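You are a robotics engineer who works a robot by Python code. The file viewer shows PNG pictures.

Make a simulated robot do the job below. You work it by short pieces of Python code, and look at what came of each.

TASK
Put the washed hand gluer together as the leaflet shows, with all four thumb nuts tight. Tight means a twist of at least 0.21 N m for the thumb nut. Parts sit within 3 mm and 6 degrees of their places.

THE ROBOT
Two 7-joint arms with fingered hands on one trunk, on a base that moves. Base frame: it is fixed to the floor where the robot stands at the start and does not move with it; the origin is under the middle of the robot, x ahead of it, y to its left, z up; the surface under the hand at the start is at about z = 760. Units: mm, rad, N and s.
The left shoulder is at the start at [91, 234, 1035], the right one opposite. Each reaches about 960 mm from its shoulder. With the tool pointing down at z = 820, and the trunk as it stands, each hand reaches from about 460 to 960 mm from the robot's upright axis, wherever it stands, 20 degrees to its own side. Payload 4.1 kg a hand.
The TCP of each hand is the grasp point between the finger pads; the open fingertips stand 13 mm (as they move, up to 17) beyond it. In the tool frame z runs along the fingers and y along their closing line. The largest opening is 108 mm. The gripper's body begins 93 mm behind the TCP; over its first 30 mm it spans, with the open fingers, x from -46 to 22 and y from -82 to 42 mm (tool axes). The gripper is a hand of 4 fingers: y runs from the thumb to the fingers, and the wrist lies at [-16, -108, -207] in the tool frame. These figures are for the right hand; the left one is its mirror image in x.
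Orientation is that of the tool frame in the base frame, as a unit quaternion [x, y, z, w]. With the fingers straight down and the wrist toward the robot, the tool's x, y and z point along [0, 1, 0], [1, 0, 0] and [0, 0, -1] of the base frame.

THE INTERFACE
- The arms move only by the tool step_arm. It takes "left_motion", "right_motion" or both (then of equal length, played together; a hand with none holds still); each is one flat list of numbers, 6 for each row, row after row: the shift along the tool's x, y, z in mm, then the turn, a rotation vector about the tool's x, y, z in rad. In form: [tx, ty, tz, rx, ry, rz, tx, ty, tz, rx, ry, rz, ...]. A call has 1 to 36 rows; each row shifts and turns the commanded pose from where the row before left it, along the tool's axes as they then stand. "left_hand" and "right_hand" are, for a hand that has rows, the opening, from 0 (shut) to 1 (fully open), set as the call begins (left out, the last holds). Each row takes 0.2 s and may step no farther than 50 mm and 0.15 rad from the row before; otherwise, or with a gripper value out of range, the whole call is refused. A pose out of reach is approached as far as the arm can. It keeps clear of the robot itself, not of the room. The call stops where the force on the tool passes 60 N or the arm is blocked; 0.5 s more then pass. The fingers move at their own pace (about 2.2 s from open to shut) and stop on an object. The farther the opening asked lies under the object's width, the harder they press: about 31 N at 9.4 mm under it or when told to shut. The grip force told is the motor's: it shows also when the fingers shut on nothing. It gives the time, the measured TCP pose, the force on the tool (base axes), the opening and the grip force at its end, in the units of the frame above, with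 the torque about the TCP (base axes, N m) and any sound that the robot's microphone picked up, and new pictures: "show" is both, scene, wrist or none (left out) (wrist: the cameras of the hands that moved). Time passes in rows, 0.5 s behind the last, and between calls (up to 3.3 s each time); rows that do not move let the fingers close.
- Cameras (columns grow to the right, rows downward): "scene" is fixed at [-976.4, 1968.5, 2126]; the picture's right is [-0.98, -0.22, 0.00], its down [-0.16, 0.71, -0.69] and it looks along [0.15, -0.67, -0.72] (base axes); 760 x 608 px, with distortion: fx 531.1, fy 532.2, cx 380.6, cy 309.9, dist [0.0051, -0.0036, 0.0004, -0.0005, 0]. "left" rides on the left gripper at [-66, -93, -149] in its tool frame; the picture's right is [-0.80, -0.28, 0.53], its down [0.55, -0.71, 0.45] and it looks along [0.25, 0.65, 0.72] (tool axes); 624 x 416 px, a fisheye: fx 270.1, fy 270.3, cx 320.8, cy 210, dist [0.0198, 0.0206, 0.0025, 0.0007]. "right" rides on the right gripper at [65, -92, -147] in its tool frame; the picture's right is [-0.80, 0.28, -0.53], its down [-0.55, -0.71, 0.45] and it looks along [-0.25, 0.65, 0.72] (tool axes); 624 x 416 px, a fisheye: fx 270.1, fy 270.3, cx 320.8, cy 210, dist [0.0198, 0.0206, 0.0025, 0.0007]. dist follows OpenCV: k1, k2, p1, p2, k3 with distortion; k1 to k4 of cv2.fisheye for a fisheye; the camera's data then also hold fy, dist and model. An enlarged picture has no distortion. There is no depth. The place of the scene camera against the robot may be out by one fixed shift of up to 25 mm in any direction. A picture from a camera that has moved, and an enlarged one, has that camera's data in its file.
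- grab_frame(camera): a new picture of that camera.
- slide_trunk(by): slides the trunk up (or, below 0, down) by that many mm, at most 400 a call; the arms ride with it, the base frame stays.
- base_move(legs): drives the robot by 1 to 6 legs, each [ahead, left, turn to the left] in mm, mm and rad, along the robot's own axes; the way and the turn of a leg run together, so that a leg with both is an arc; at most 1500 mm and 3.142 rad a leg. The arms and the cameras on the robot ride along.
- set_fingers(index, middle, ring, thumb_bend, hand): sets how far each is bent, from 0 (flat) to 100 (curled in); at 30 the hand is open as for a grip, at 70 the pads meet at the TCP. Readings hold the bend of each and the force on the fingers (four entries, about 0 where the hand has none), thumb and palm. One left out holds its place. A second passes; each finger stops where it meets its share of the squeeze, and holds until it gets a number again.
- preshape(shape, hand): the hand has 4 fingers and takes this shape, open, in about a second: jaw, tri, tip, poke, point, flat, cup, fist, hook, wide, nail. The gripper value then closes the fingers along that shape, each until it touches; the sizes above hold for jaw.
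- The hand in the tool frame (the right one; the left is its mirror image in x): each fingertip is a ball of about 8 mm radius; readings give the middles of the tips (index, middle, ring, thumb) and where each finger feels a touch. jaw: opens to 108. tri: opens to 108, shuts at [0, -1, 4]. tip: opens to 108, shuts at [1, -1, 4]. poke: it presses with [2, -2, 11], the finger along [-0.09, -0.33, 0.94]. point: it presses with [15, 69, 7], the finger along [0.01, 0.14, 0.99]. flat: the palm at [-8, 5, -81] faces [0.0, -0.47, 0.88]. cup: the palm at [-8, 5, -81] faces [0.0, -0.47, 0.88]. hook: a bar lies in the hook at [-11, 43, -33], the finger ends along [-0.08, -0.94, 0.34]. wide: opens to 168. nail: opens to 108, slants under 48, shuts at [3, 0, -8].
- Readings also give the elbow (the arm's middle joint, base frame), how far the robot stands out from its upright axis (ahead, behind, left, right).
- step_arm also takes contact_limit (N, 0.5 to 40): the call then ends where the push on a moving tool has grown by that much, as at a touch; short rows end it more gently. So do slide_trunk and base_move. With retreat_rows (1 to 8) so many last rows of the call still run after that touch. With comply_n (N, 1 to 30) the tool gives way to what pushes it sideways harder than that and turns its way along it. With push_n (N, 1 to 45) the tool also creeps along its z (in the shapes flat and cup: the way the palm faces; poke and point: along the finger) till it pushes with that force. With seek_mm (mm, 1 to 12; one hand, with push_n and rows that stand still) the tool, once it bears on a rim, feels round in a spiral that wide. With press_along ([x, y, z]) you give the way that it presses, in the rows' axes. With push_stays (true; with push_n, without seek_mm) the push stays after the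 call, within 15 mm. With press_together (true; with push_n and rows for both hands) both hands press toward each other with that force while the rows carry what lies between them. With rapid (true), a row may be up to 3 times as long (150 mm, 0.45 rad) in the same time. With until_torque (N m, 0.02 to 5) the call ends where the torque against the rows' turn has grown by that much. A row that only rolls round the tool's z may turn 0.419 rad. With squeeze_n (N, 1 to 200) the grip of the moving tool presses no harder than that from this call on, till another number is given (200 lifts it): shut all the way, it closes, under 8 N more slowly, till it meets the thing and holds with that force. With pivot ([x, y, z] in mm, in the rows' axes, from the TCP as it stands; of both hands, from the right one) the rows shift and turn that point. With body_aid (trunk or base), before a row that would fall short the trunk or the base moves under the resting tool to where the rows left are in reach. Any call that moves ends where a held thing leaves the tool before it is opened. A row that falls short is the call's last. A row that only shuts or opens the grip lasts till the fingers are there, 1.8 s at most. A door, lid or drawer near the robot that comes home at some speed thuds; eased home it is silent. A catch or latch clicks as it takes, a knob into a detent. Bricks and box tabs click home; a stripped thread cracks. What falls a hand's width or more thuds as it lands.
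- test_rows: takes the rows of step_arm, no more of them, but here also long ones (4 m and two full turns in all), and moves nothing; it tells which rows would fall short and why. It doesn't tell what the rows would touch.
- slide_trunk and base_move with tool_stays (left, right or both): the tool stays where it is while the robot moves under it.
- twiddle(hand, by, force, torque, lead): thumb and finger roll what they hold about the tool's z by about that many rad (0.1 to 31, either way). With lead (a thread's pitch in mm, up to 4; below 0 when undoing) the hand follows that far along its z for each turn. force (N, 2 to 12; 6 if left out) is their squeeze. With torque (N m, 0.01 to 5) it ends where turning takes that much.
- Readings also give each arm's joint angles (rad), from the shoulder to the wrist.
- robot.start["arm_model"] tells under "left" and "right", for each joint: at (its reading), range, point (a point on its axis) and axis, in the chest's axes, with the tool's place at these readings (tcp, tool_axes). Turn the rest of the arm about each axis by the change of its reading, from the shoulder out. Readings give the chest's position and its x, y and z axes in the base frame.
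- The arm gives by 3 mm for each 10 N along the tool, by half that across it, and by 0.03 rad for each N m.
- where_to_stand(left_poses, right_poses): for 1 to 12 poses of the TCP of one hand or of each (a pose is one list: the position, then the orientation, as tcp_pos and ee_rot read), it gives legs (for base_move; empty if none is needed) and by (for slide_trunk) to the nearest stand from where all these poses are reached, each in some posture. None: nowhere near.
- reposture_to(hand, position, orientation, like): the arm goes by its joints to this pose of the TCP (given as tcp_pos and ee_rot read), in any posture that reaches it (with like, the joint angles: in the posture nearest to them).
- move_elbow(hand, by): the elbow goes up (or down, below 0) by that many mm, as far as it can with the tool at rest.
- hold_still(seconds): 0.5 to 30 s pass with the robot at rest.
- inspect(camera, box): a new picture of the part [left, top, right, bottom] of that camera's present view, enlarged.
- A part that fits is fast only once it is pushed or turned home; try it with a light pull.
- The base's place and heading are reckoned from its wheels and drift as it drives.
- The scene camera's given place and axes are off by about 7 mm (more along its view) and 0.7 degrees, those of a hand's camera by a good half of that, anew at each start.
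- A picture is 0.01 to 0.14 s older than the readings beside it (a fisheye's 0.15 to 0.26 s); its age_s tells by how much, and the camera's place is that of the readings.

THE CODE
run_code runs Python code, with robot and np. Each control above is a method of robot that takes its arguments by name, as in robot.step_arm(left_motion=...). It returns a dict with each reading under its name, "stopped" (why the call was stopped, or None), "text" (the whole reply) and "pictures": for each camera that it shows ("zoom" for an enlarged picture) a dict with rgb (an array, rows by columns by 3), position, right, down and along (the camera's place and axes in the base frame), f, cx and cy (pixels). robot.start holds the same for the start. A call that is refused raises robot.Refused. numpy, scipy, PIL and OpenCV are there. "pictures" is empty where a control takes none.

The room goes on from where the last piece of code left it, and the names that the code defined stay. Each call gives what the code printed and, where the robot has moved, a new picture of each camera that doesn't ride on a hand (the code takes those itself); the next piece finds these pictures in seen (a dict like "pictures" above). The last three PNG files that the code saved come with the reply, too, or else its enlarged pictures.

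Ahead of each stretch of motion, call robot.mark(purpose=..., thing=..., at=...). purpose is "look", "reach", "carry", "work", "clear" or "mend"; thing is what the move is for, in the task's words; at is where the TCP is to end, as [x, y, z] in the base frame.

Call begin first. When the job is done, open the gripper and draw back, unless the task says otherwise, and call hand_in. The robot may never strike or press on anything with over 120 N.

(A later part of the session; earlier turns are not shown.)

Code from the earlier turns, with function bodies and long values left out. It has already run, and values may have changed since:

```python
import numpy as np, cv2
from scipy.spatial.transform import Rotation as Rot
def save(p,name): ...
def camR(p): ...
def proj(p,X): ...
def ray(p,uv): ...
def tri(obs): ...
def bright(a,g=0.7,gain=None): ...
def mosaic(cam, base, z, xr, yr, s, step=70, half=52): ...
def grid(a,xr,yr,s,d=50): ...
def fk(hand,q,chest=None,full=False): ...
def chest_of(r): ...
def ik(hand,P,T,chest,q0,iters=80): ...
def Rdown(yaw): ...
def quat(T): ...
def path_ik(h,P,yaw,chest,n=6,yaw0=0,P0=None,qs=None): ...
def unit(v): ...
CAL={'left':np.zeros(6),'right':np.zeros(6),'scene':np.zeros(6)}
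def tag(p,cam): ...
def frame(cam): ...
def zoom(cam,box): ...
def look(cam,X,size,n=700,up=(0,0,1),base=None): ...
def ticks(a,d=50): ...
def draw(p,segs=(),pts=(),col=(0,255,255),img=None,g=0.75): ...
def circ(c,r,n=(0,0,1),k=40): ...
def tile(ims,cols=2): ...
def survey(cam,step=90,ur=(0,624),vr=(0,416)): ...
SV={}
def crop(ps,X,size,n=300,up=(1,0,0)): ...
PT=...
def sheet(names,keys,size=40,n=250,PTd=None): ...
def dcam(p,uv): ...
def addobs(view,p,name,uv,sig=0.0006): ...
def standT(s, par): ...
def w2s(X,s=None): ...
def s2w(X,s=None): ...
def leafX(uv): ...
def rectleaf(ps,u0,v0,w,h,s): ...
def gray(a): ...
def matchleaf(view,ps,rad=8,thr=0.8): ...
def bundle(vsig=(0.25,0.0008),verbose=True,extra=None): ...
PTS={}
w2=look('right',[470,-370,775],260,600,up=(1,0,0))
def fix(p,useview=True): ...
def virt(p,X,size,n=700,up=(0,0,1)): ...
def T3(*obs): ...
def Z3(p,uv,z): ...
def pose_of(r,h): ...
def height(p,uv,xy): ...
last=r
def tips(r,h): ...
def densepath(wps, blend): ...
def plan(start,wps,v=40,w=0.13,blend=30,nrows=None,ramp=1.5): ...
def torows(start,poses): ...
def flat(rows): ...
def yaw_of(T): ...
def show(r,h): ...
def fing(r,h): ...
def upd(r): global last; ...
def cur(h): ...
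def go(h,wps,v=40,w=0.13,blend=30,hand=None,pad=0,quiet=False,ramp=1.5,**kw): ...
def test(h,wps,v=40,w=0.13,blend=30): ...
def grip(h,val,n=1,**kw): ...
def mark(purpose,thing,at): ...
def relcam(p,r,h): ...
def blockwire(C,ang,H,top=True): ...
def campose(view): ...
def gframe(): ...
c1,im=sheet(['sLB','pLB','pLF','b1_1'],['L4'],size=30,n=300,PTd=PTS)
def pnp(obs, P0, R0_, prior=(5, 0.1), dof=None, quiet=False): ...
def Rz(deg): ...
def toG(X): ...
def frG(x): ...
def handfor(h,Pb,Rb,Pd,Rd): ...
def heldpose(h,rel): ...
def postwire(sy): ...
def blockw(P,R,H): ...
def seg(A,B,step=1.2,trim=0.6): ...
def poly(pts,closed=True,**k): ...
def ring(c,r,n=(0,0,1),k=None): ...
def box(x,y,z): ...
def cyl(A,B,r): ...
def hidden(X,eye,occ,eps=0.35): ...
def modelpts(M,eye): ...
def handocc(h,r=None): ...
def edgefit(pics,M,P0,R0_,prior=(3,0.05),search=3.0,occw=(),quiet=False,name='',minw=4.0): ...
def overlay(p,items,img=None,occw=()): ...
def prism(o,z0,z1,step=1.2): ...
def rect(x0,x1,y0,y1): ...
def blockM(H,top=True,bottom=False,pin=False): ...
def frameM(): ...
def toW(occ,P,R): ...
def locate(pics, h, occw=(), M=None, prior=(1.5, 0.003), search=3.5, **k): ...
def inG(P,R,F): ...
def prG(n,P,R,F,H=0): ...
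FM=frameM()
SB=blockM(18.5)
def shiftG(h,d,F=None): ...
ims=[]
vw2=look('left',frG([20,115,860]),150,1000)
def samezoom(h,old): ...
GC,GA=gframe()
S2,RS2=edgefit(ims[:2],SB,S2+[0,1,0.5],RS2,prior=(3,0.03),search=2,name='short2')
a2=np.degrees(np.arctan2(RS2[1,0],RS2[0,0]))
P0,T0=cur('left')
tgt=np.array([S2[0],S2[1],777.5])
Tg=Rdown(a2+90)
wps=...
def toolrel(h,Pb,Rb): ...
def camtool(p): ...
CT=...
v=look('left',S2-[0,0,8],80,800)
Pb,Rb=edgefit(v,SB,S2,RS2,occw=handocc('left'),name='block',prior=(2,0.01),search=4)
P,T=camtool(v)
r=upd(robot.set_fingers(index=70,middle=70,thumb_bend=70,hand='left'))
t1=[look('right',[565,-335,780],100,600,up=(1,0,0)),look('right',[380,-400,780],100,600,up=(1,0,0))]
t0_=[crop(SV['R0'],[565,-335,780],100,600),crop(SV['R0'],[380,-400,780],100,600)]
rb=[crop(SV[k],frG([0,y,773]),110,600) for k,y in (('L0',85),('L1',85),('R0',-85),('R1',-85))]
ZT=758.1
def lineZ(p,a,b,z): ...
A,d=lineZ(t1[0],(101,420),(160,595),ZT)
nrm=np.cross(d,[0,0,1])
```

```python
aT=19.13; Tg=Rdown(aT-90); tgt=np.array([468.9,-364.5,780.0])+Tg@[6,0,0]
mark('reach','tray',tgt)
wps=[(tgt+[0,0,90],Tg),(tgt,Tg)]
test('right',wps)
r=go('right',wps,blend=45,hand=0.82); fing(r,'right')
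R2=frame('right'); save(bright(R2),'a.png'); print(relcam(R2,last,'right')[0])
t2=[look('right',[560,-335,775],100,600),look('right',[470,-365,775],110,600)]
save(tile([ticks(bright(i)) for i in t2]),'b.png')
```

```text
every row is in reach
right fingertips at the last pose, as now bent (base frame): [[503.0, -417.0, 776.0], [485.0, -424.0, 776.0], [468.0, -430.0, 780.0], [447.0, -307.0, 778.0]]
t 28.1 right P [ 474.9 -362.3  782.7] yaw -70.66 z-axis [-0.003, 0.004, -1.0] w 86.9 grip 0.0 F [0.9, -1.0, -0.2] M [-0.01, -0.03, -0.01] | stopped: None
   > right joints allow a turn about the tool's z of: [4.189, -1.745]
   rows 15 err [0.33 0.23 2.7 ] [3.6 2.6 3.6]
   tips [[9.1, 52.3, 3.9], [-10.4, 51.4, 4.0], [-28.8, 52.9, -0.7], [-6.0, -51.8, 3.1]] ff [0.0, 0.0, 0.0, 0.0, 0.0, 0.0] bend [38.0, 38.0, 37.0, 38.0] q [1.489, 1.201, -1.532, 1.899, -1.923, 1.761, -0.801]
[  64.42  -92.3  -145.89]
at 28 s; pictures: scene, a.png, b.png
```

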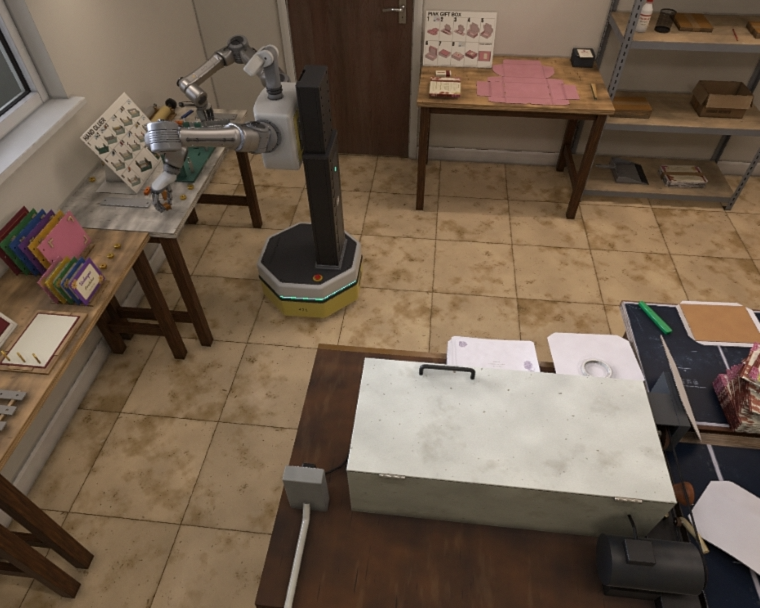

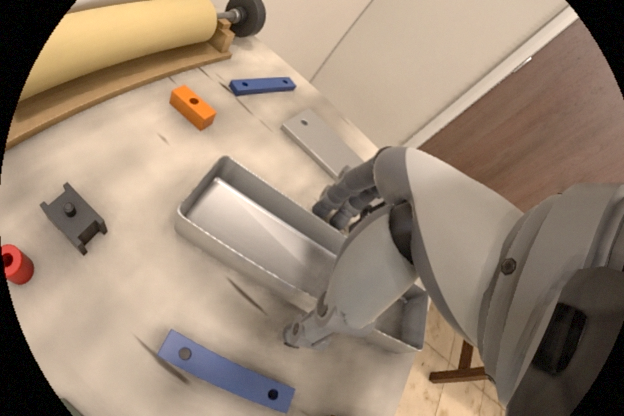

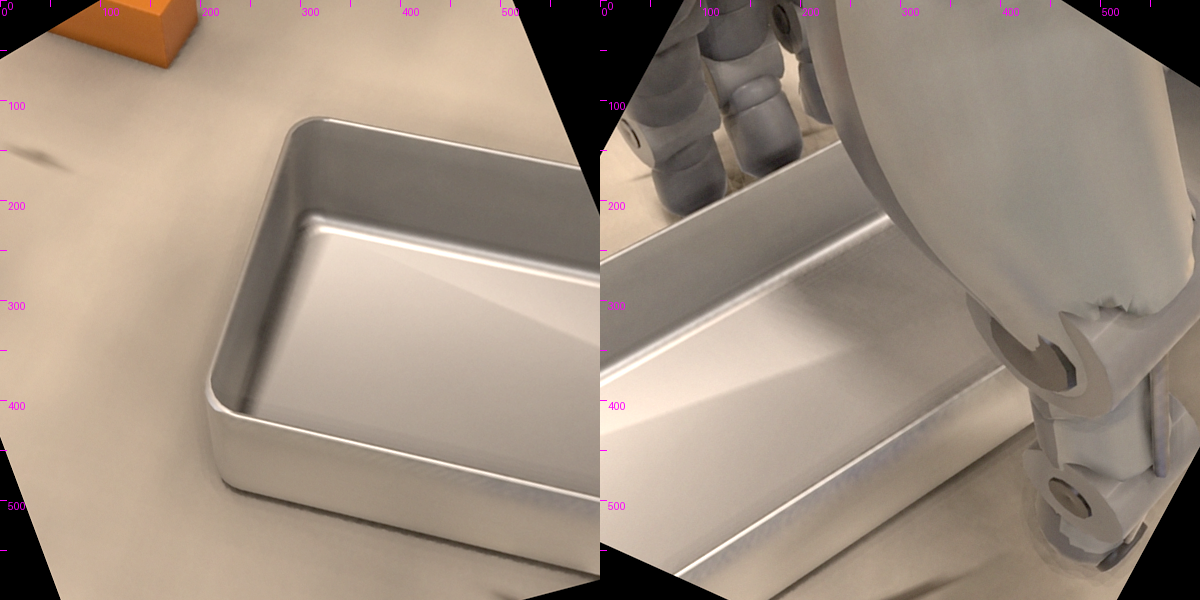

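```python
PT.update({'cap':[593,-249,785],'spr':[590,-205,778],'barA':[492,-256,766],'barB':[436,-274,766],'org':[640,-375,774],'bar2A':[650,-447,766],'bar2B':[646,-505,766],'plR':[585,-483,764]})
nms=['cap','spr','barA','barB','org','bar2A','bar2B','plR']
SV['R2']=[zoom('right',np.r_[np.maximum(proj(R2,PT[n])[0]-40,0),proj(R2,PT[n])[0]+40]) for n in nms]
c1,im=sheet(nms[:4],['R0','R1','R2'],size=40,n=300); save(im,'a.png')
c2,im=sheet(nms[4:],['R0','R1','R2'],size=40,n=300); save(im,'b.png')
```

```text
Traceback (most recent call last):
  File "code40", line 4, in <module>
    SV['R2']=[zoom('right',np.r_[np.maximum(proj(R2,PT[n])[0]-40,0),proj(R2,PT[n])[0]+40]) for n in nms]
              ~~~~^^^^^^^^^^^^^^^^^^^^^^^^^^^^^^^^^^^^^^^^^^^^^^^^^^^^^^^^^^^^^^^^^^^^^^^^
Refused: 440 is not a number from 0 to 416
at 28 s; pictures: 330_zoom.png, 331_zoom.png, 332_zoom.png
```

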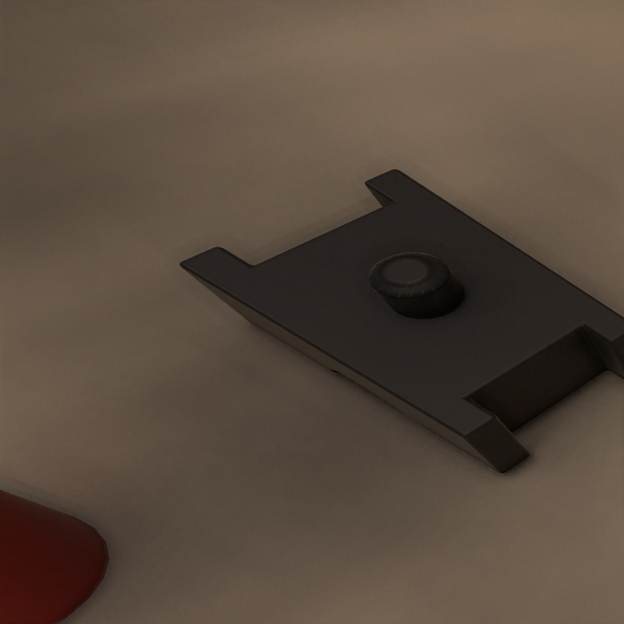

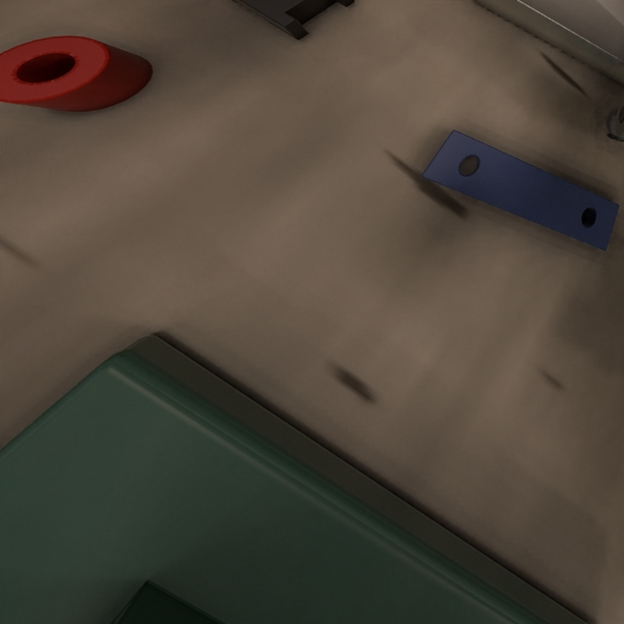

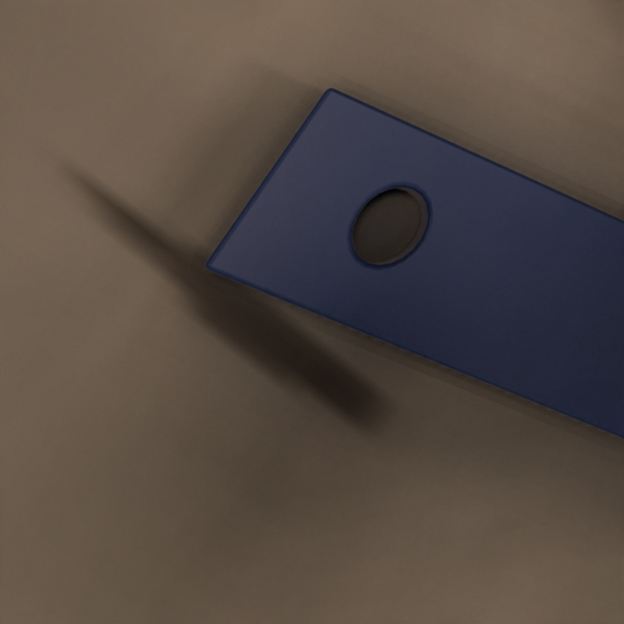

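```python
def zat(cam,base,X,half=40):
    u,v=proj(base,X)[0]; H,W=base['rgb'].shape[:2]
    return zoom(cam,[np.clip(u-half,0,W-12),np.clip(v-half,0,H-12),np.clip(u+half,12,W),np.clip(v+half,12,H)])
SV['R2']=[zat('right',R2,PT[n]) for n in nms]+[zat('right',R2,PT['spr'],20)]
c1,im=sheet(nms[:4],['R0','R1','R2'],size=40,n=300); save(im,'a.png')
c2,im=sheet(nms[4:],['R0','R1','R2'],size=40,n=300); save(im,'b.png')
```

```text
at 28 s; pictures: a.png, b.png
```

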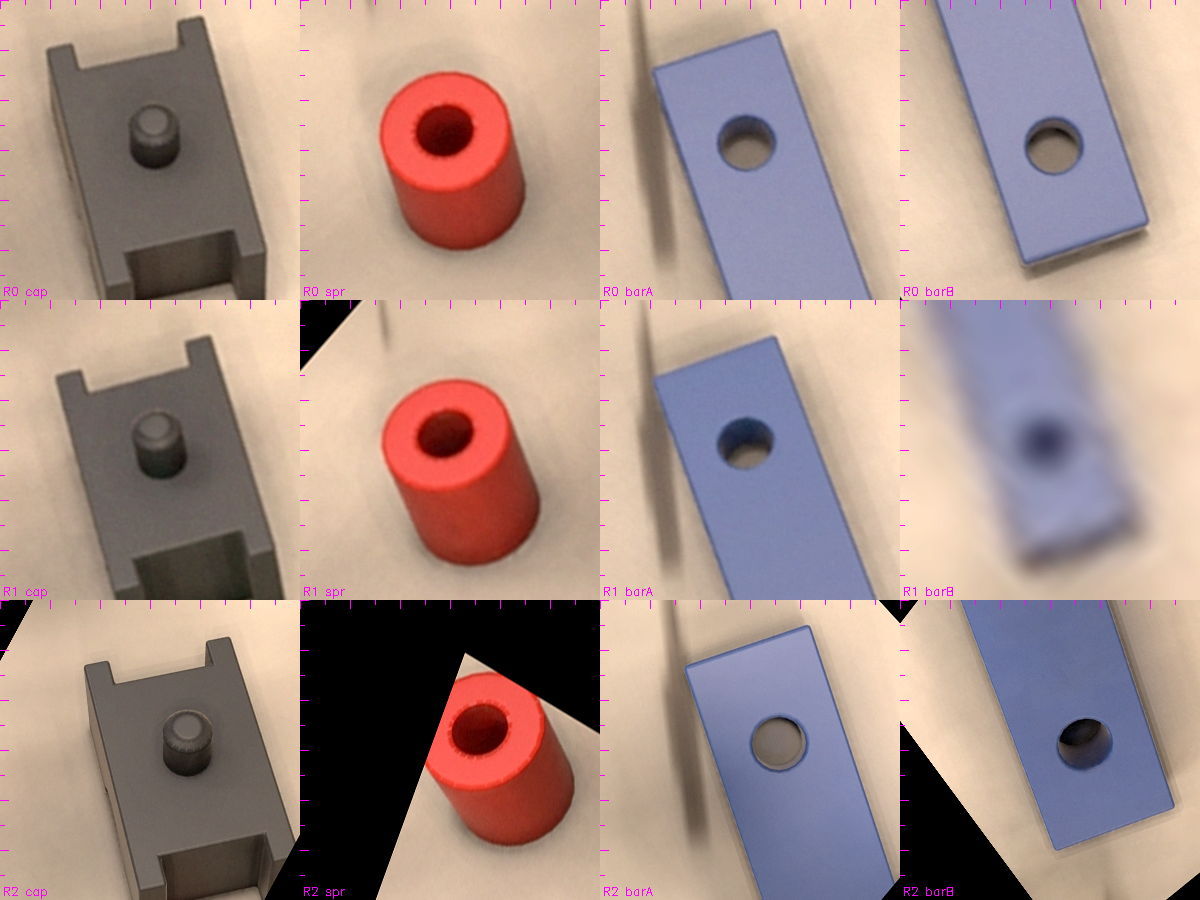

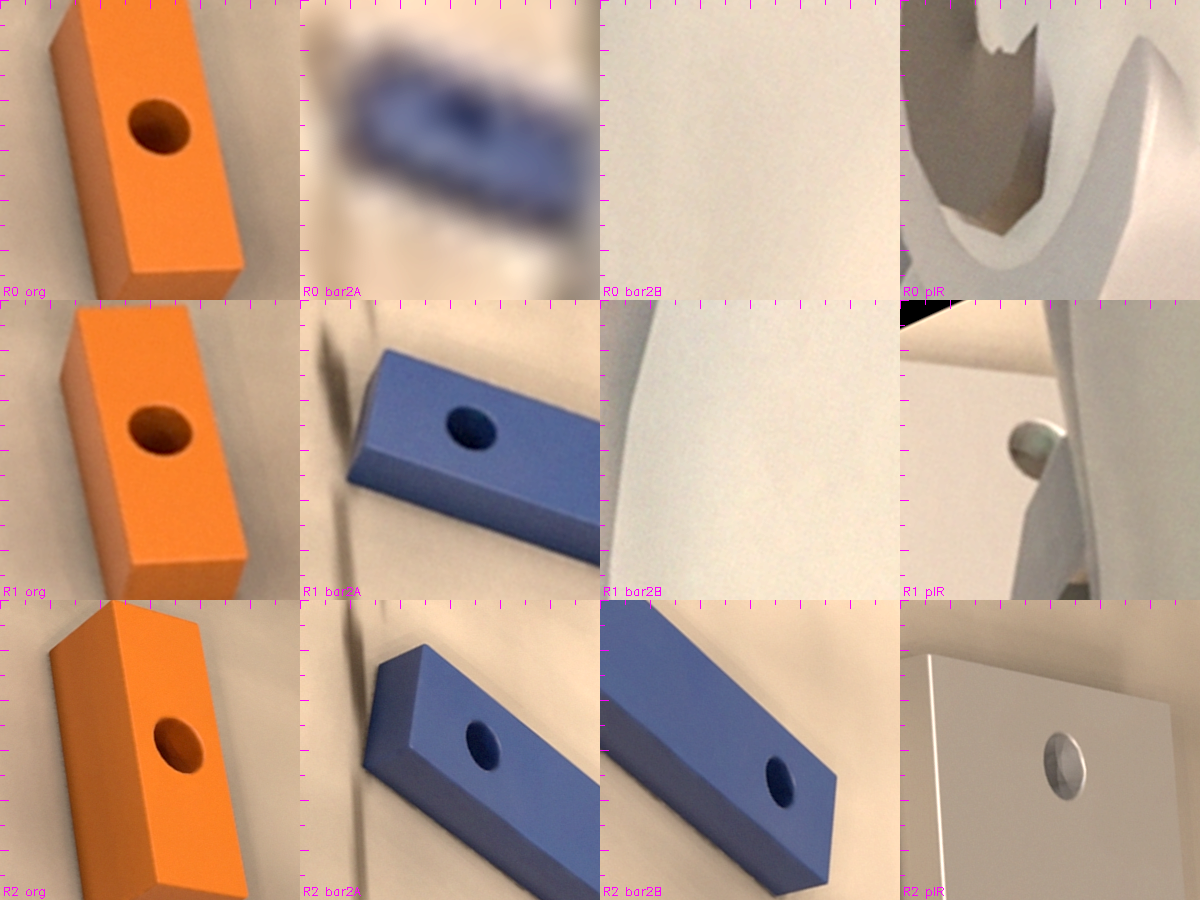

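```python
pk1={('R0','cap'):(153,120),('R1','cap'):(156,124),('R2','cap'):(187,124),('R0','spr'):(144,130),('R1','spr'):(145,134),('R2','spr'):(180,129),('R0','barA'):(146.5,143),('R1','barA'):(145,144),('R2','barA'):(179,143),('R0','barB'):(154,146),('R2','barB'):(184,144)}
pk2={('R0','org'):(159,127),('R1','org'):(160,130),('R2','org'):(178,145),('R1','bar2A'):(171,129),('R2','bar2A'):(183,146),('R1','plR'):(136,150),('R2','plR'):(165,166)}
for cs,pk in ((c1,pk1),(c2,pk2)):
    for (k,nm),uv in pk.items():
        addobs(k,cs[(k,nm)],nm,uv,0.0005); PTS.setdefault(nm,np.array(PT[nm],float))
bundle(vsig=(1.0,0.002))
GC,GA=gframe(); print(GC,GA)
PTS['bar2B']=Z3(c2[('R2','bar2B')],(180,182),PTS['bar2A'][2]); print(PTS['bar2B'])
def rrect(L,W,r,z,k=5):
    pts=[]
    for i,(sx,sy) in enumerate([(1,1),(-1,1),(-1,-1),(1,-1)]):
        for t in np.linspace(0,np.pi/2,k)+i*np.pi/2: pts.append((sx*(W/2-r)+r*np.cos(t),sy*(L/2-r)+r*np.sin(t),z))
    return pts
def trayM(L,W,H,r=6):
    E=[poly(rrect(L,W,r,H),step=2,trim=0.3),poly(rrect(L,W,r,1.0),step=2,trim=0.3)]
    return dict(e=np.vstack(E),occ=[box((-W/2+1,W/2-1),(-L/2+1,L/2-1),(0,H-0.1))])
t2.append(look('right',[380,-395,775],100,600))
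for H in (20,22,24,26):
    for W in (58.5,59.5,60.5):
        print(H,W,end=' '); Pt,Rt=edgefit(t1+t2,trayM(214.5,W,H),[468.7,-364.5,758],Rz(aT-90),occw=handocc('right'),prior=(3,0.01),search=3,depth=2)
```

```text
cal L [ 2.46 -0.39  6.52  0.97  2.15 -0.44] sd [1.24 1.12 1.6  1.48 1.38 1.69]
cal R [ 1.86  0.83 -8.19  5.96  1.41  6.05] sd [1.41 1.23 1.65 1.74 1.88 1.97]
stand 0 [-1.23 -1.8  -0.09]
  L0 63 med 0.04 max 0.29 [ 0.38  0.79  0.39 -1.61  0.98  1.18]
  L1 66 med 0.04 max 0.36 [ 0.62  0.37 -0.81  0.58 -0.32 -0.45]
  R0 71 med 0.04 max 1.15 [ 0.27 -0.1   0.38 -0.35 -0.46  0.39]
  R1 74 med 0.05 max 0.45 [ 0.29 -0.02 -0.88  1.08  1.35  1.24]
  L2 36 med 0.03 max 0.28 [0.17 0.31 0.75 0.78 0.57 1.  ]
  L3 18 med 0.04 max 1.03 [ 0.01 -0.81  1.11  0.09  1.22 -0.65]
  L4 25 med 0.03 max 0.09 [-0.12 -2.1   0.3   1.08 -2.32 -3.72]
  L5 16 med 0.03 max 0.09 [-0.78  1.41 -1.01 -0.76  0.22  2.57]
  R2 7 med 0.01 max 0.02 [-0.35  0.21 -0.4   0.22 -0.66 -0.65]
  sLB [434.85  99.91 915.12] [0.56 0.56 2.2 ] res [0.1 0.1 0.2 0.  0.  0.1]
  sLF [375.64  93.48 915.22] [0.59 0.57 2.2 ] res [0.2 0.1 0. ]
  sRB [ 463.69 -167.87  915.16] [0.7  0.7  2.22] res [0.1 0.3 0.2]
  sRF [ 404.53 -174.19  916.81] [0.74 0.91 2.62] res [0. 0.]
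  pLB [467.86  64.26 837.07] [0.56 0.57 2.25] res [0.2 1.2 0.4 0.2 0.  0.1]
  pLF [350.92  51.69 848.91] [0.59 0.59 2.23] res [0.2 0.1 0.5 0.1 0.  0.1]
  pRB [ 488.69 -126.15  836.1 ] [0.67 0.67 2.24] res [0.3 0.3 0.2 0.4 0.3]
  pRF [ 371.7  -137.98  848.66] [0.67 0.7  2.25] res [0.1 0.  0.1]
  b1_0 [392.24 190.75 775.24] [0.69 0.69 2.3 ] res [0.  0.  0.2 0.2]
  b1_1 [387.39 153.54 775.55] [0.66 0.65 2.3 ] res [0.1 0.1 0.1 0. ]
  b1_2 [365.18 156.31 775.44] [0.67 0.66 2.3 ] res [0.  0.  0.1 0.1]
  b1_3 [369.85 193.63 775.15] [0.7  0.73 2.43] res [0.1 0.1]
  cap [ 597.61 -251.6   782.08] [1.27 0.85 2.76] res [0.2 0.1 0. ]
  spr [ 592.9  -205.93  775.4 ] [1.19 0.87 2.74] res [0.1 0.  0. ]
  barA [ 491.47 -257.27  765.35] [0.81 0.82 2.41] res [0.  0.1 0. ]
  barB [ 434.86 -276.01  765.47] [0.82 0.83 2.49] res [0.1 0. ]
  org [ 643.09 -379.22  771.97] [1.23 1.05 2.46] res [0. 0. 0.]
  bar2A [ 652.82 -452.91  765.01] [1.39 1.23 2.5 ] res [0.1 0. ]
  plR [ 581.44 -482.97  764.88] [1.27 1.23 2.48] res [0. 0.]
[419.68 -37.17 915.58] 6.153819808294983
[ 643.16 -511.71  765.01]
20 58.5  shift [-1.1  -1.79  1.99] sd [0.1  0.11 0.29] turn deg [1.72 0.17 0.27] sd [0.17 0.17 0.06] inl 221/478
20 59.5  shift [-2.27 -1.48  1.7 ] sd [0.13 0.15 0.37] turn deg [ 0.52 -0.21 -0.05] sd [0.25 0.21 0.05] inl 221/476
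20 60.5  shift [-2.55 -0.87  1.95] sd [0.08 0.09 0.22] turn deg [ 0.11 -0.11 -0.12] sd [0.25 0.14 0.05] inl 280/480
22 58.5  shift [-2.41 -1.34  1.65] sd [0.14 0.13 0.35] turn deg [ 0.46 -0.35 -0.01] sd [0.21 0.2  0.05] inl 193/479
22 59.5  shift [-2.74 -0.42  1.49] sd [0.1  0.1  0.24] turn deg [ 1.29 -0.01  0.19] sd [0.21 0.16 0.05] inl 227/480
22 60.5  shift [-2.4  -0.89 -0.11] sd [0.09 0.1  0.26] turn deg [2.29 0.19 0.02] sd [0.21 0.16 0.05] inl 257/483
24 58.5  shift [-3.11 -0.52  0.8 ] sd [0.13 0.11 0.29] turn deg [1.03 0.43 0.11] sd [0.2  0.17 0.05] inl 217/478
24 59.5  shift [-2.73 -0.76 -0.16] sd [0.09 0.08 0.22] turn deg [ 1.12  0.07 -0.1 ] sd [0.18 0.13 0.04] inl 269/478
24 60.5  shift [-2.76 -1.16  0.39] sd [0.1  0.08 0.25] turn deg [ 1.07  0.19 -0.15] sd [0.19 0.13 0.04] inl 261/482
26 58.5  shift [-3.21 -0.02  0.81] sd [0.08 0.07 0.21] turn deg [ 1.65  0.39 -0.1 ] sd [0.13 0.11 0.04] inl 313/479
26 59.5  shift [-3.96 -0.66  1.16] sd [0.06 0.06 0.12] turn deg [ 1.62  0.06 -0.01] sd [0.11 0.08 0.04] inl 348/479
26 60.5  shift [-3.69 -1.45 -0.16] sd [0.06 0.06 0.12] turn deg [ 1.88  0.4  -0.12] sd [0.11 0.08 0.04] inl 341/480
at 28 s; pictures: 343_zoom.png
```

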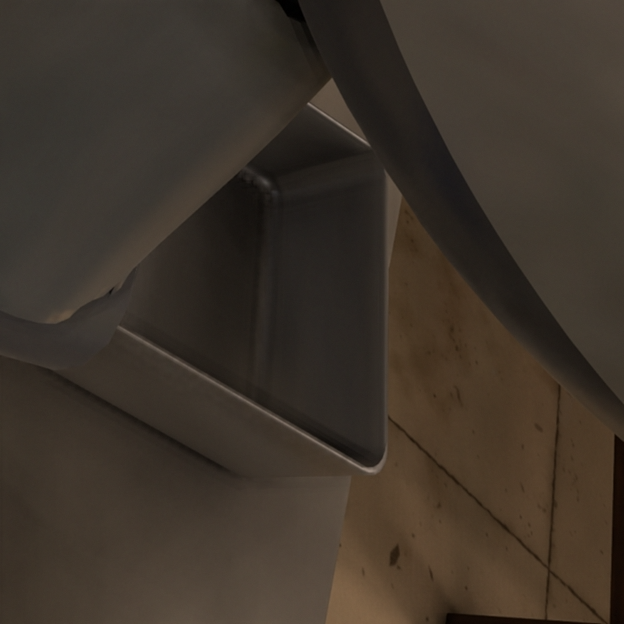

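```python
ZT=757.0
t3=[crop(SV['R1'],[565,-335,780],100,600),crop(SV['R1'],[380,-400,780],100,600)]
for H in (24,25,26,27):
    for W in (59,60):
      for L in (213,215):
        print(H,W,L,end=' '); Pt,Rt=edgefit(t2+[w2],trayM(L,W,H),[466.5,-365.5,ZT+0.5],Rz(aT-90),occw=handocc('right'),prior=(2,0.003),search=2,depth=1)
Pt,Rt=edgefit(t2+[w2],trayM(214,60,26),[466.5,-365.5,ZT+0.5],Rz(aT-90),occw=handocc('right'),prior=(2,0.003),search=2,depth=1)
save(tile([overlay(p,[(trayM(214,60,26),Pt,Rt)],occw=handocc('right')) for p in t2+[w2]]),'a.png')
```

```text
24 59 213  shift [-0.63 -0.08  4.12] sd [0.06 0.07 0.13] turn deg [ 0.09  0.22 -0.01] sd [0.12 0.07 0.04] inl 220/555
24 59 215  shift [-1.   -0.63  3.  ] sd [0.08 0.07 0.12] turn deg [ 0.12  0.   -0.09] sd [0.12 0.08 0.05] inl 179/562
24 60 213  shift [-0.36  0.09  2.99] sd [0.09 0.08 0.21] turn deg [ 0.04 -0.09  0.27] sd [0.13 0.12 0.05] inl 187/561
24 60 215  shift [-0.77 -0.23  2.42] sd [0.09 0.07 0.18] turn deg [-0.05 -0.07  0.26] sd [0.13 0.1  0.04] inl 163/565
25 59 213  shift [-0.57 -0.16  3.03] sd [0.06 0.07 0.13] turn deg [0.06 0.22 0.  ] sd [0.11 0.07 0.04] inl 236/556
25 59 215  shift [-1.   -0.72  2.02] sd [0.08 0.07 0.12] turn deg [ 0.1   0.03 -0.06] sd [0.11 0.07 0.05] inl 206/559
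25 60 213  shift [-0.68  0.23  2.94] sd [0.06 0.07 0.12] turn deg [-0.04  0.14  0.13] sd [0.13 0.08 0.04] inl 203/564
25 60 215  shift [-0.98 -0.43  2.01] sd [0.07 0.07 0.12] turn deg [-0.13 -0.03  0.2 ] sd [0.13 0.08 0.04] inl 168/566
26 59 213  shift [-0.64  0.05  2.23] sd [0.06 0.06 0.13] turn deg [-0.04  0.12  0.21] sd [0.12 0.08 0.04] inl 215/555
26 59 215  shift [-1.11 -0.41  1.18] sd [0.07 0.06 0.13] turn deg [0.09 0.03 0.24] sd [0.12 0.08 0.04] inl 201/560
26 60 213  shift [-0.36 -0.35  1.61] sd [0.08 0.07 0.17] turn deg [0.05 0.14 0.28] sd [0.12 0.1  0.04] inl 203/560
26 60 215  shift [-0.89 -0.78  1.03] sd [0.07 0.06 0.12] turn deg [0.04 0.04 0.26] sd [0.13 0.08 0.04] inl 184/564
27 59 213  shift [-0.58 -0.12  1.12] sd [0.06 0.06 0.13] turn deg [-0.09  0.09  0.18] sd [0.12 0.07 0.04] inl 235/556
27 59 215  shift [-1.16 -0.61  0.25] sd [0.08 0.06 0.13] turn deg [ 0.06 -0.05  0.19] sd [0.12 0.08 0.04] inl 213/561
27 60 213  shift [-0.01 -0.83 -0.11] sd [0.08 0.07 0.17] turn deg [ 0.13 -0.05  0.15] sd [0.11 0.1  0.04] inl 201/559
27 60 215  shift [-0.68 -1.1  -0.14] sd [0.08 0.06 0.13] turn deg [0.08 0.16 0.14] sd [0.11 0.08 0.04] inl 200/564
 shift [-1.24 -0.1   1.91] sd [0.07 0.06 0.13] turn deg [ 0.04 -0.12 -0.03] sd [0.12 0.09 0.04] inl 233/567
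at 28 s; pictures: a.png
```

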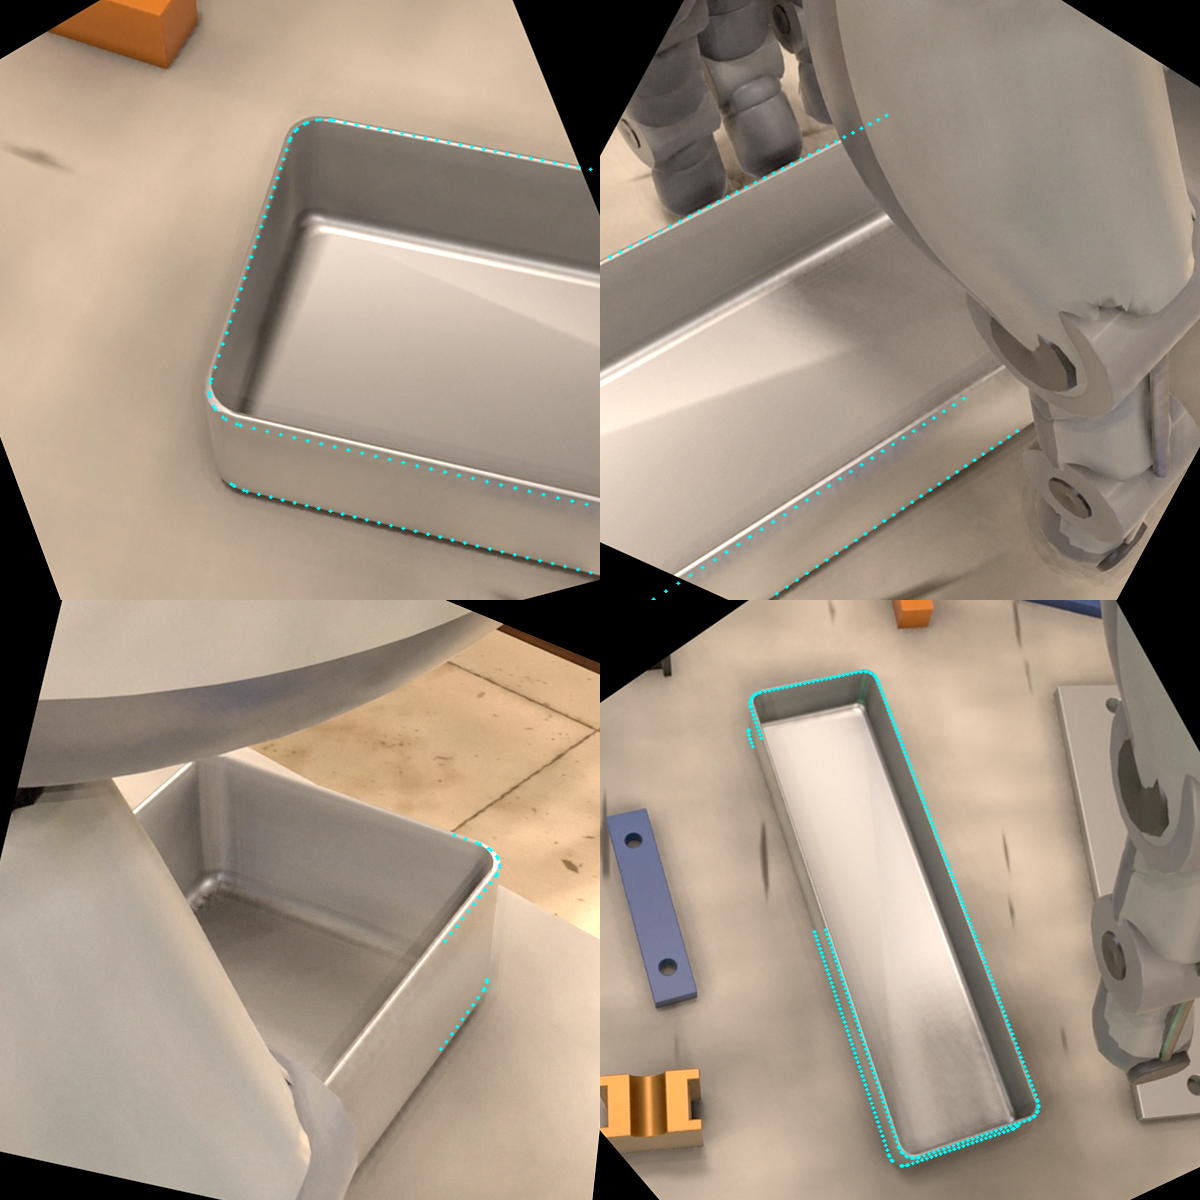

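```python
TM=trayM(213.5,59.3,28.7)
r=grip('right',0,squeeze_n=15)
t2=[look('right',[560,-335,775],100,600),look('right',[470,-365,775],110,600),look('right',[380,-395,775],100,600)]
Pt,Rt=edgefit(t2,TM,[465.7,-365.6,ZT],Rz(aT-90),occw=handocc('right'),prior=(2,0.01),search=3,depth=1,name='tray')
P,T=camtool(t2[0]); RELT=(T.T@(Pt-P),T.T@Rt); print(RELT[0],Rot.from_matrix(RELT[1]).as_euler('xyz',degrees=True))
save(tile([overlay(p,[(TM,Pt,Rt)],occw=handocc('right')) for p in t2],3),'a.png')
```

```text
t 30.0 right P [ 474.8 -362.1  782.9] yaw -70.55 z-axis [-0.003, 0.004, -1.0] w 54.3 grip 15.1 F [-0.7, -0.2, 1.1] M [0.02, 0.0, 0.04] | stopped: None
   > right joints allow a turn about the tool's z of: [4.189, -1.745]
   tips [[8.6, 35.4, 4.7], [-9.9, 34.6, 3.9], [-27.0, 35.9, 0.8], [-3.3, -36.6, 3.1]] ff [7.3, 4.6, 1.9, 0.0, 14.1, 0.1] bend [50.0, 49.0, 50.0, 50.0] q [1.489, 1.201, -1.532, 1.899, -1.923, 1.761, -0.803]
tray shift [-0.56  0.97 -2.17] sd [0.08 0.1  0.17] turn deg [-0.44  0.56  0.02] sd [0.15 0.12 0.07] inl 165/212
[-8.79  0.42 27.2 ] [179.41   0.54  90.12]
at 30 s; pictures: scene, a.png
```

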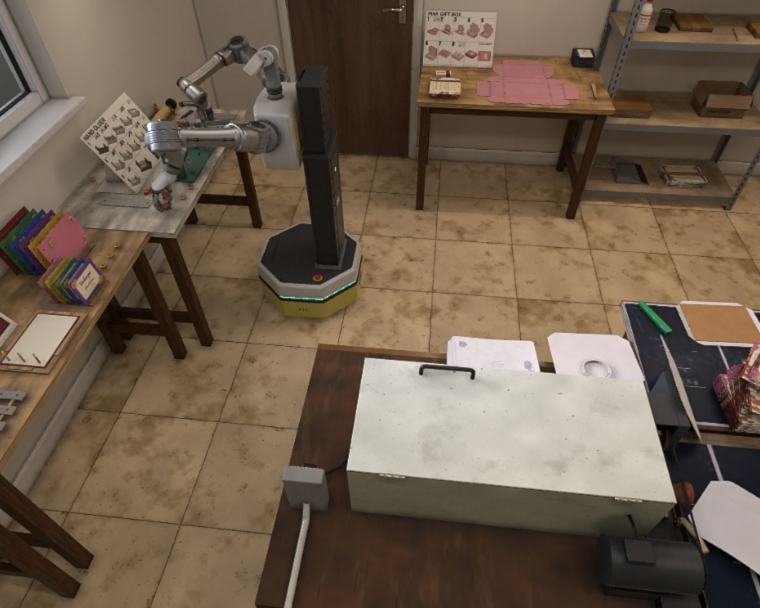

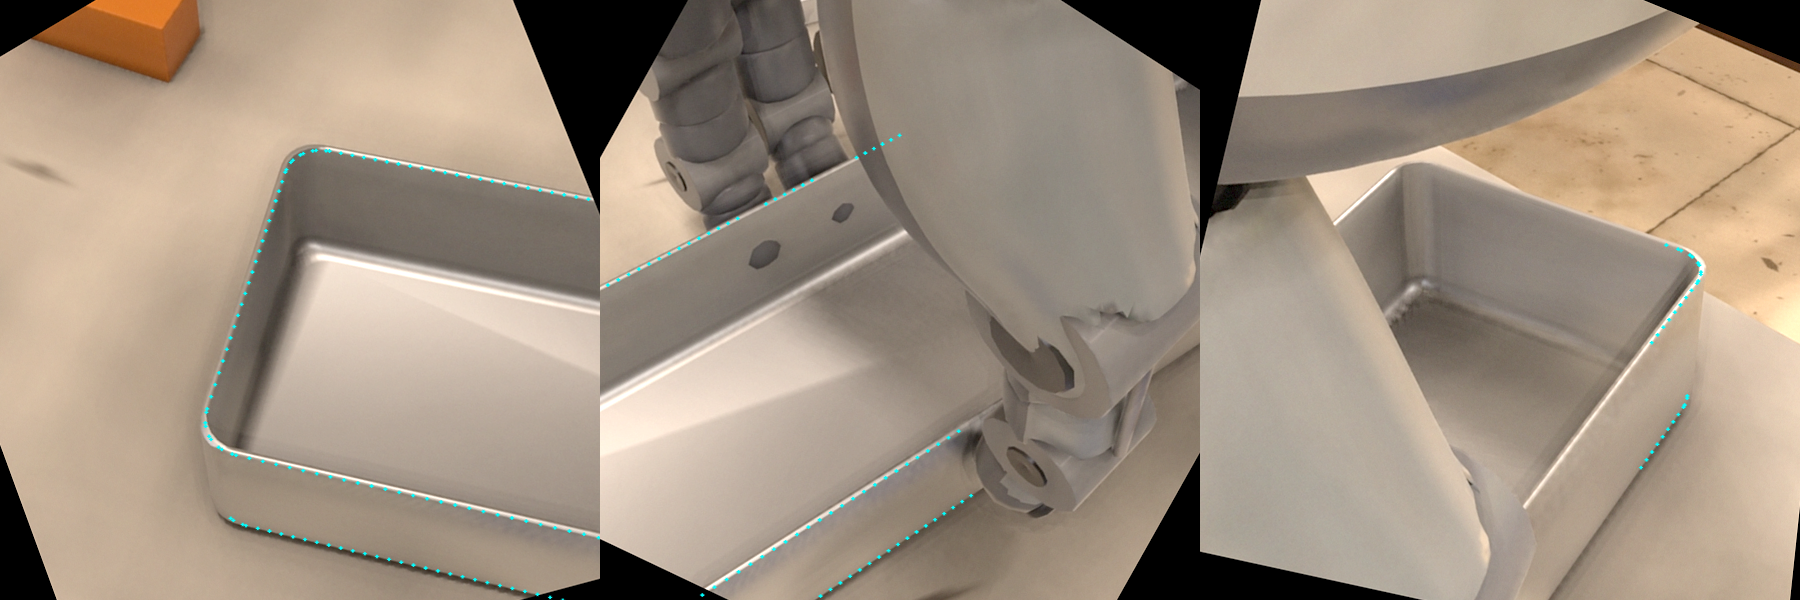

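```python
P0,T0=cur('right'); Tg=Rdown(GA)
tgt=frG([0,0,785.5])-Tg@np.array([-8.8,0.4,26.5])
mark('carry','tray',tgt-[0,0,14])
wps=[(P0+[0,0,80],Rdown(-68)),(np.array([455,-330,975]),Rdown(-40)),(np.array([tgt[0],tgt[1]-5,975]),Rdown(GA)),(np.array([tgt[0],tgt[1],900]),Tg),(tgt,Tg)]
test('right',wps)
r=go('right',wps,blend=[30,60,28,10],v=38); fing(r,'right')
R3=frame('right'); save(bright(R3),'a.png'); print(relcam(R3,last,'right')[0])
t2=[look('right',frG([0,100,800]),110,700),look('right',frG([-10,30,790]),110,700),look('right',frG([-20,-95,800]),110,700),look('right',frG([0,130,870]),130,700)]
save(tile([ticks(bright(p)) for p in t2]),'b.png')
```

```text
every row is in reach
right fingertips at the last pose, as now bent (base frame): [[453.0, -16.0, 805.0], [455.0, -34.0, 805.0], [458.0, -51.0, 808.0], [384.0, -34.0, 806.0]]
t 34.7 right P [420.9 -26.9 807.6] yaw 5.75 z-axis [0.0, -0.003, -1.0] w 54.2 grip 14.8 F [0.2, 0.4, -2.5] M [0.02, 0.0, -0.01] | stopped: None
   > right joints allow a turn about the tool's z of: [5.061, -1.047]
   rows 20 err [ 2.56  1.56 -4.4 ] [-2.8 -0.2 -7. ]
   tips [[8.6, 34.1, 3.6], [-9.9, 35.5, 5.0], [-27.0, 35.9, 0.8], [-3.3, -36.6, 3.1]] ff [8.0, 4.5, 2.0, 0.1, 14.5, 0.0] bend [50.0, 50.0, 50.0, 50.0] q [1.698, 0.679, -1.477, 1.977, -2.072, 1.429, -1.398]
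[  66.04  -91.02 -147.57]
at 35 s; pictures: scene, a.png, b.png
```

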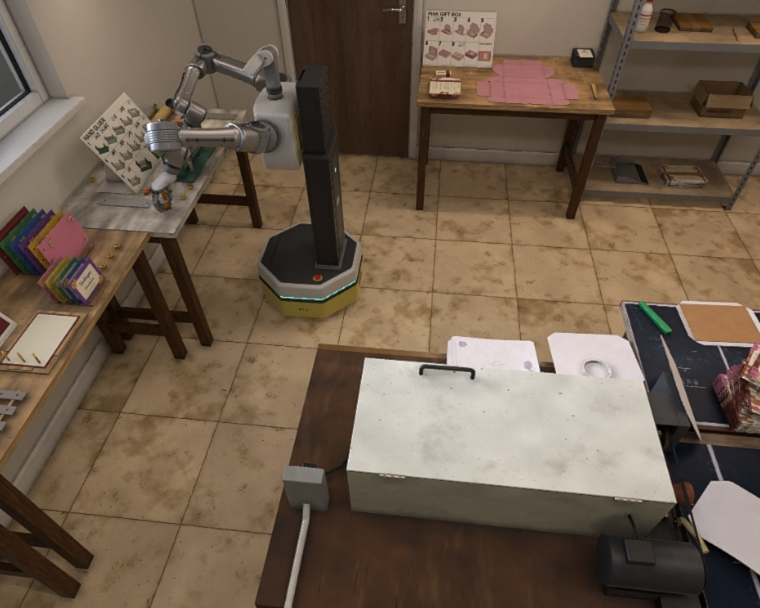

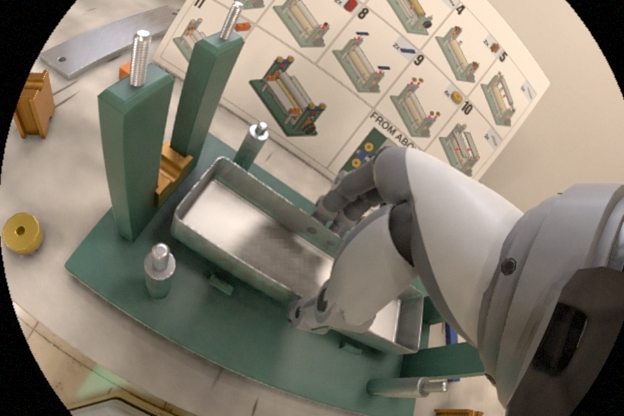

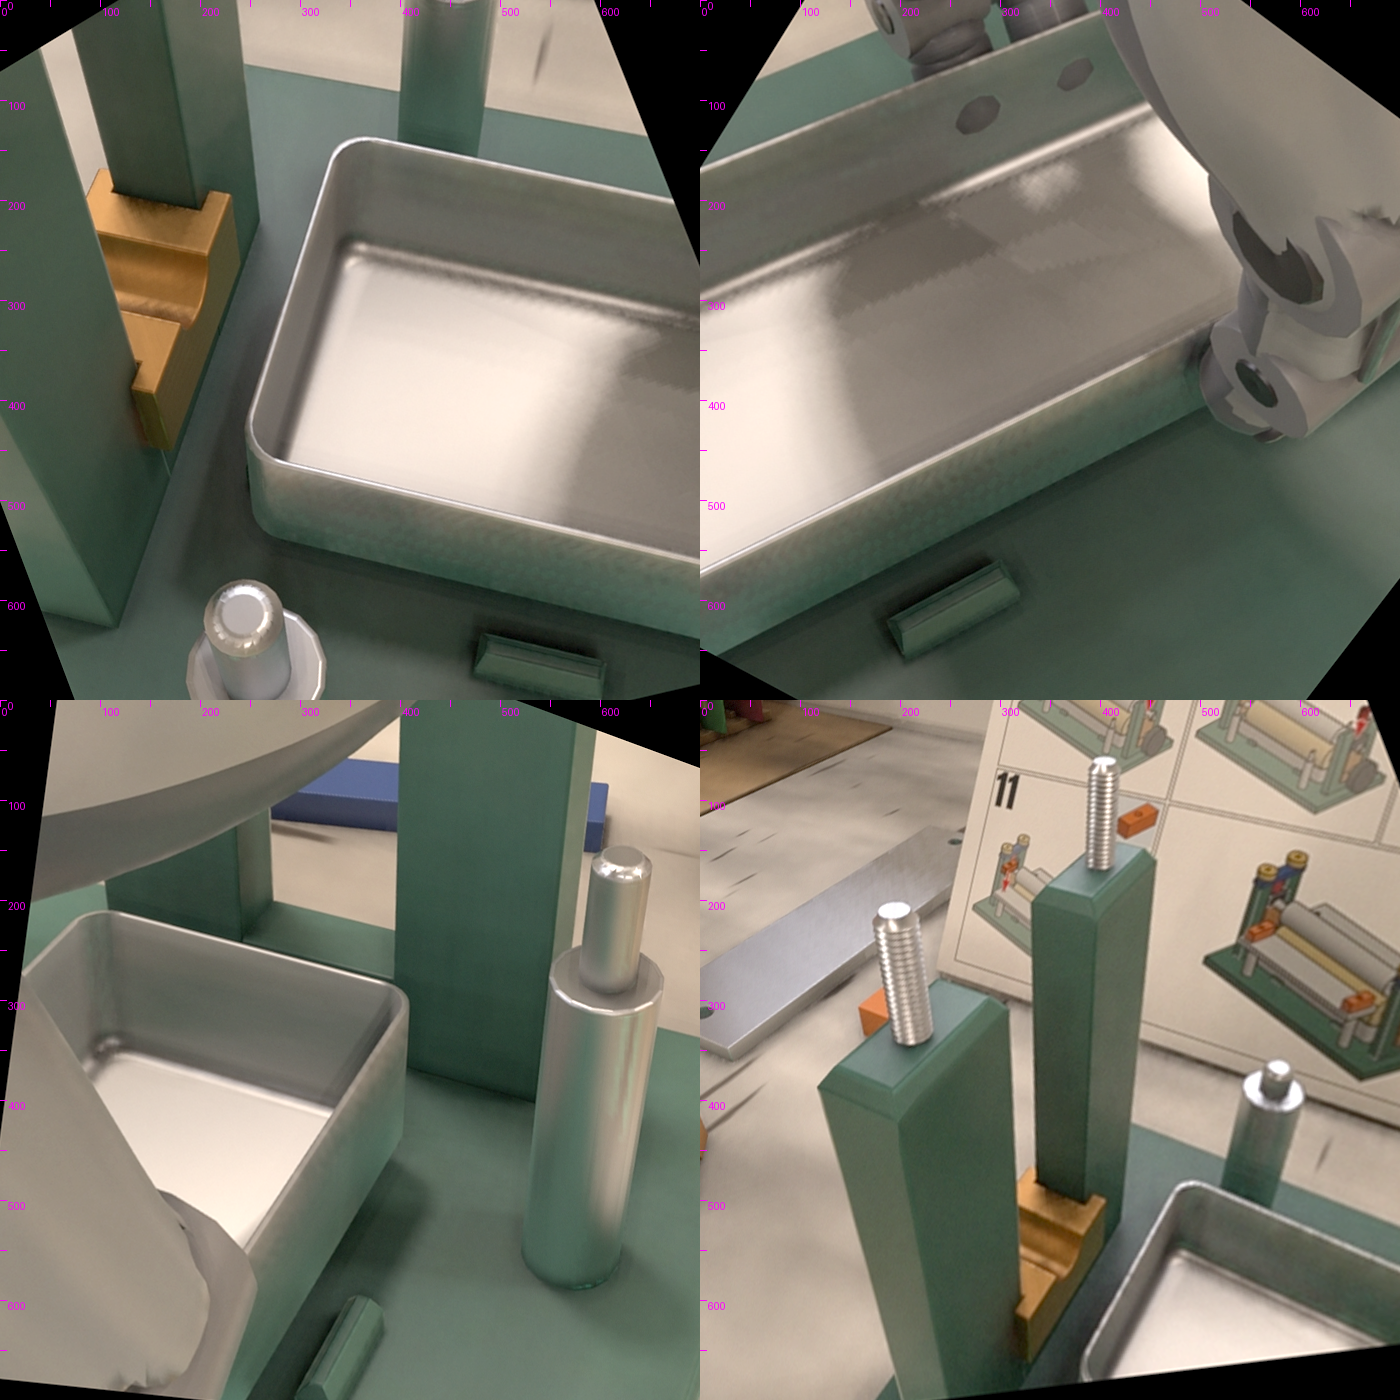

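```python
def trayM(L,W,H,r=6,t=1.1):
    E=[poly(rrect(L,W,r,H),step=2,trim=0.3),poly(rrect(L-2*t,W-2*t,r-t,H),step=2,trim=0.3),poly(rrect(L,W,r,1.5),step=2,trim=0.3)]
    return dict(e=np.vstack(E),occ=[box((-W/2+1.5,W/2-1.5),(-L/2+1.5,L/2-1.5),(0,H-0.1))])
F=locate([t2[3],t2[0],t2[2]],'right',occw=[cyl(frG([0,-105,797]),frG([0,105,797]),32)])
for L_ in (213.5,215):
    TM=trayM(L_,59.5,28.7); P,T=camtool(t2[0])
    Pt,Rt=edgefit(t2[:3],TM,P+T@[-8.8,0.4,26.5],T@RELT[1],occw=handocc('right'),prior=(2,0.015),search=3,depth=1,name='tray'); prG('tray',Pt,Rt,F)
save(tile([overlay(p,[(FM,)+F,(TM,Pt,Rt)],occw=handocc('right')) for p in t2]),'a.png')
def register(view,h,pic,F,names,ur,vr):
    SV[view]=survey(h,ur=ur,vr=vr,step=85); n=matchleaf(view,SV[view],rad=6)
    for nm in names: addobs(view,pic,nm,proj(fix(pic),F[0]+F[1]@GM[nm])[0],0.001)
    return n
GM={'sLB':(29.68,134.25,915.3),'sLF':(-29.68,134.25,915.3),'sRB':(29.68,-134.25,915.3),'sRF':(-29.68,-134.25,915.3),'pLB':(58.6,95.4,837.2),'pLF':(-58.6,95.4,849.2),'pRB':(58.6,-95.4,837.2),'pRF':(-58.6,-95.4,849.2)}
print(register('R3','right',t2[3],F,['sLB','sLF','pLB','pLF','pRF'],(170,520),(0,170)))
```

```text
frame shift [-0.33  1.59 -1.88] sd [0.04 0.05 0.08] turn deg [ 0.    0.08 -0.03] sd [0.04 0.05 0.02] inl 696/1243
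tray shift [-1.27  1.42  0.68] sd [0.11 0.09 0.18] turn deg [2.27 0.35 0.37] sd [0.15 0.11 0.07] inl 318/438
tray in G [  1.96   2.06 784.34] foot [  1.96   2.06 784.34] rotvec deg [ 1.55 -0.38 -0.05]
tray shift [-1.12  0.74  0.51] sd [0.09 0.08 0.12] turn deg [2.42 0.38 0.45] sd [0.1  0.11 0.06] inl 332/440
tray in G [  2.05   1.37 784.17] foot [  2.05   1.37 784.17] rotvec deg [ 1.7  -0.36  0.03]
31
at 35 s; pictures: a.png
```

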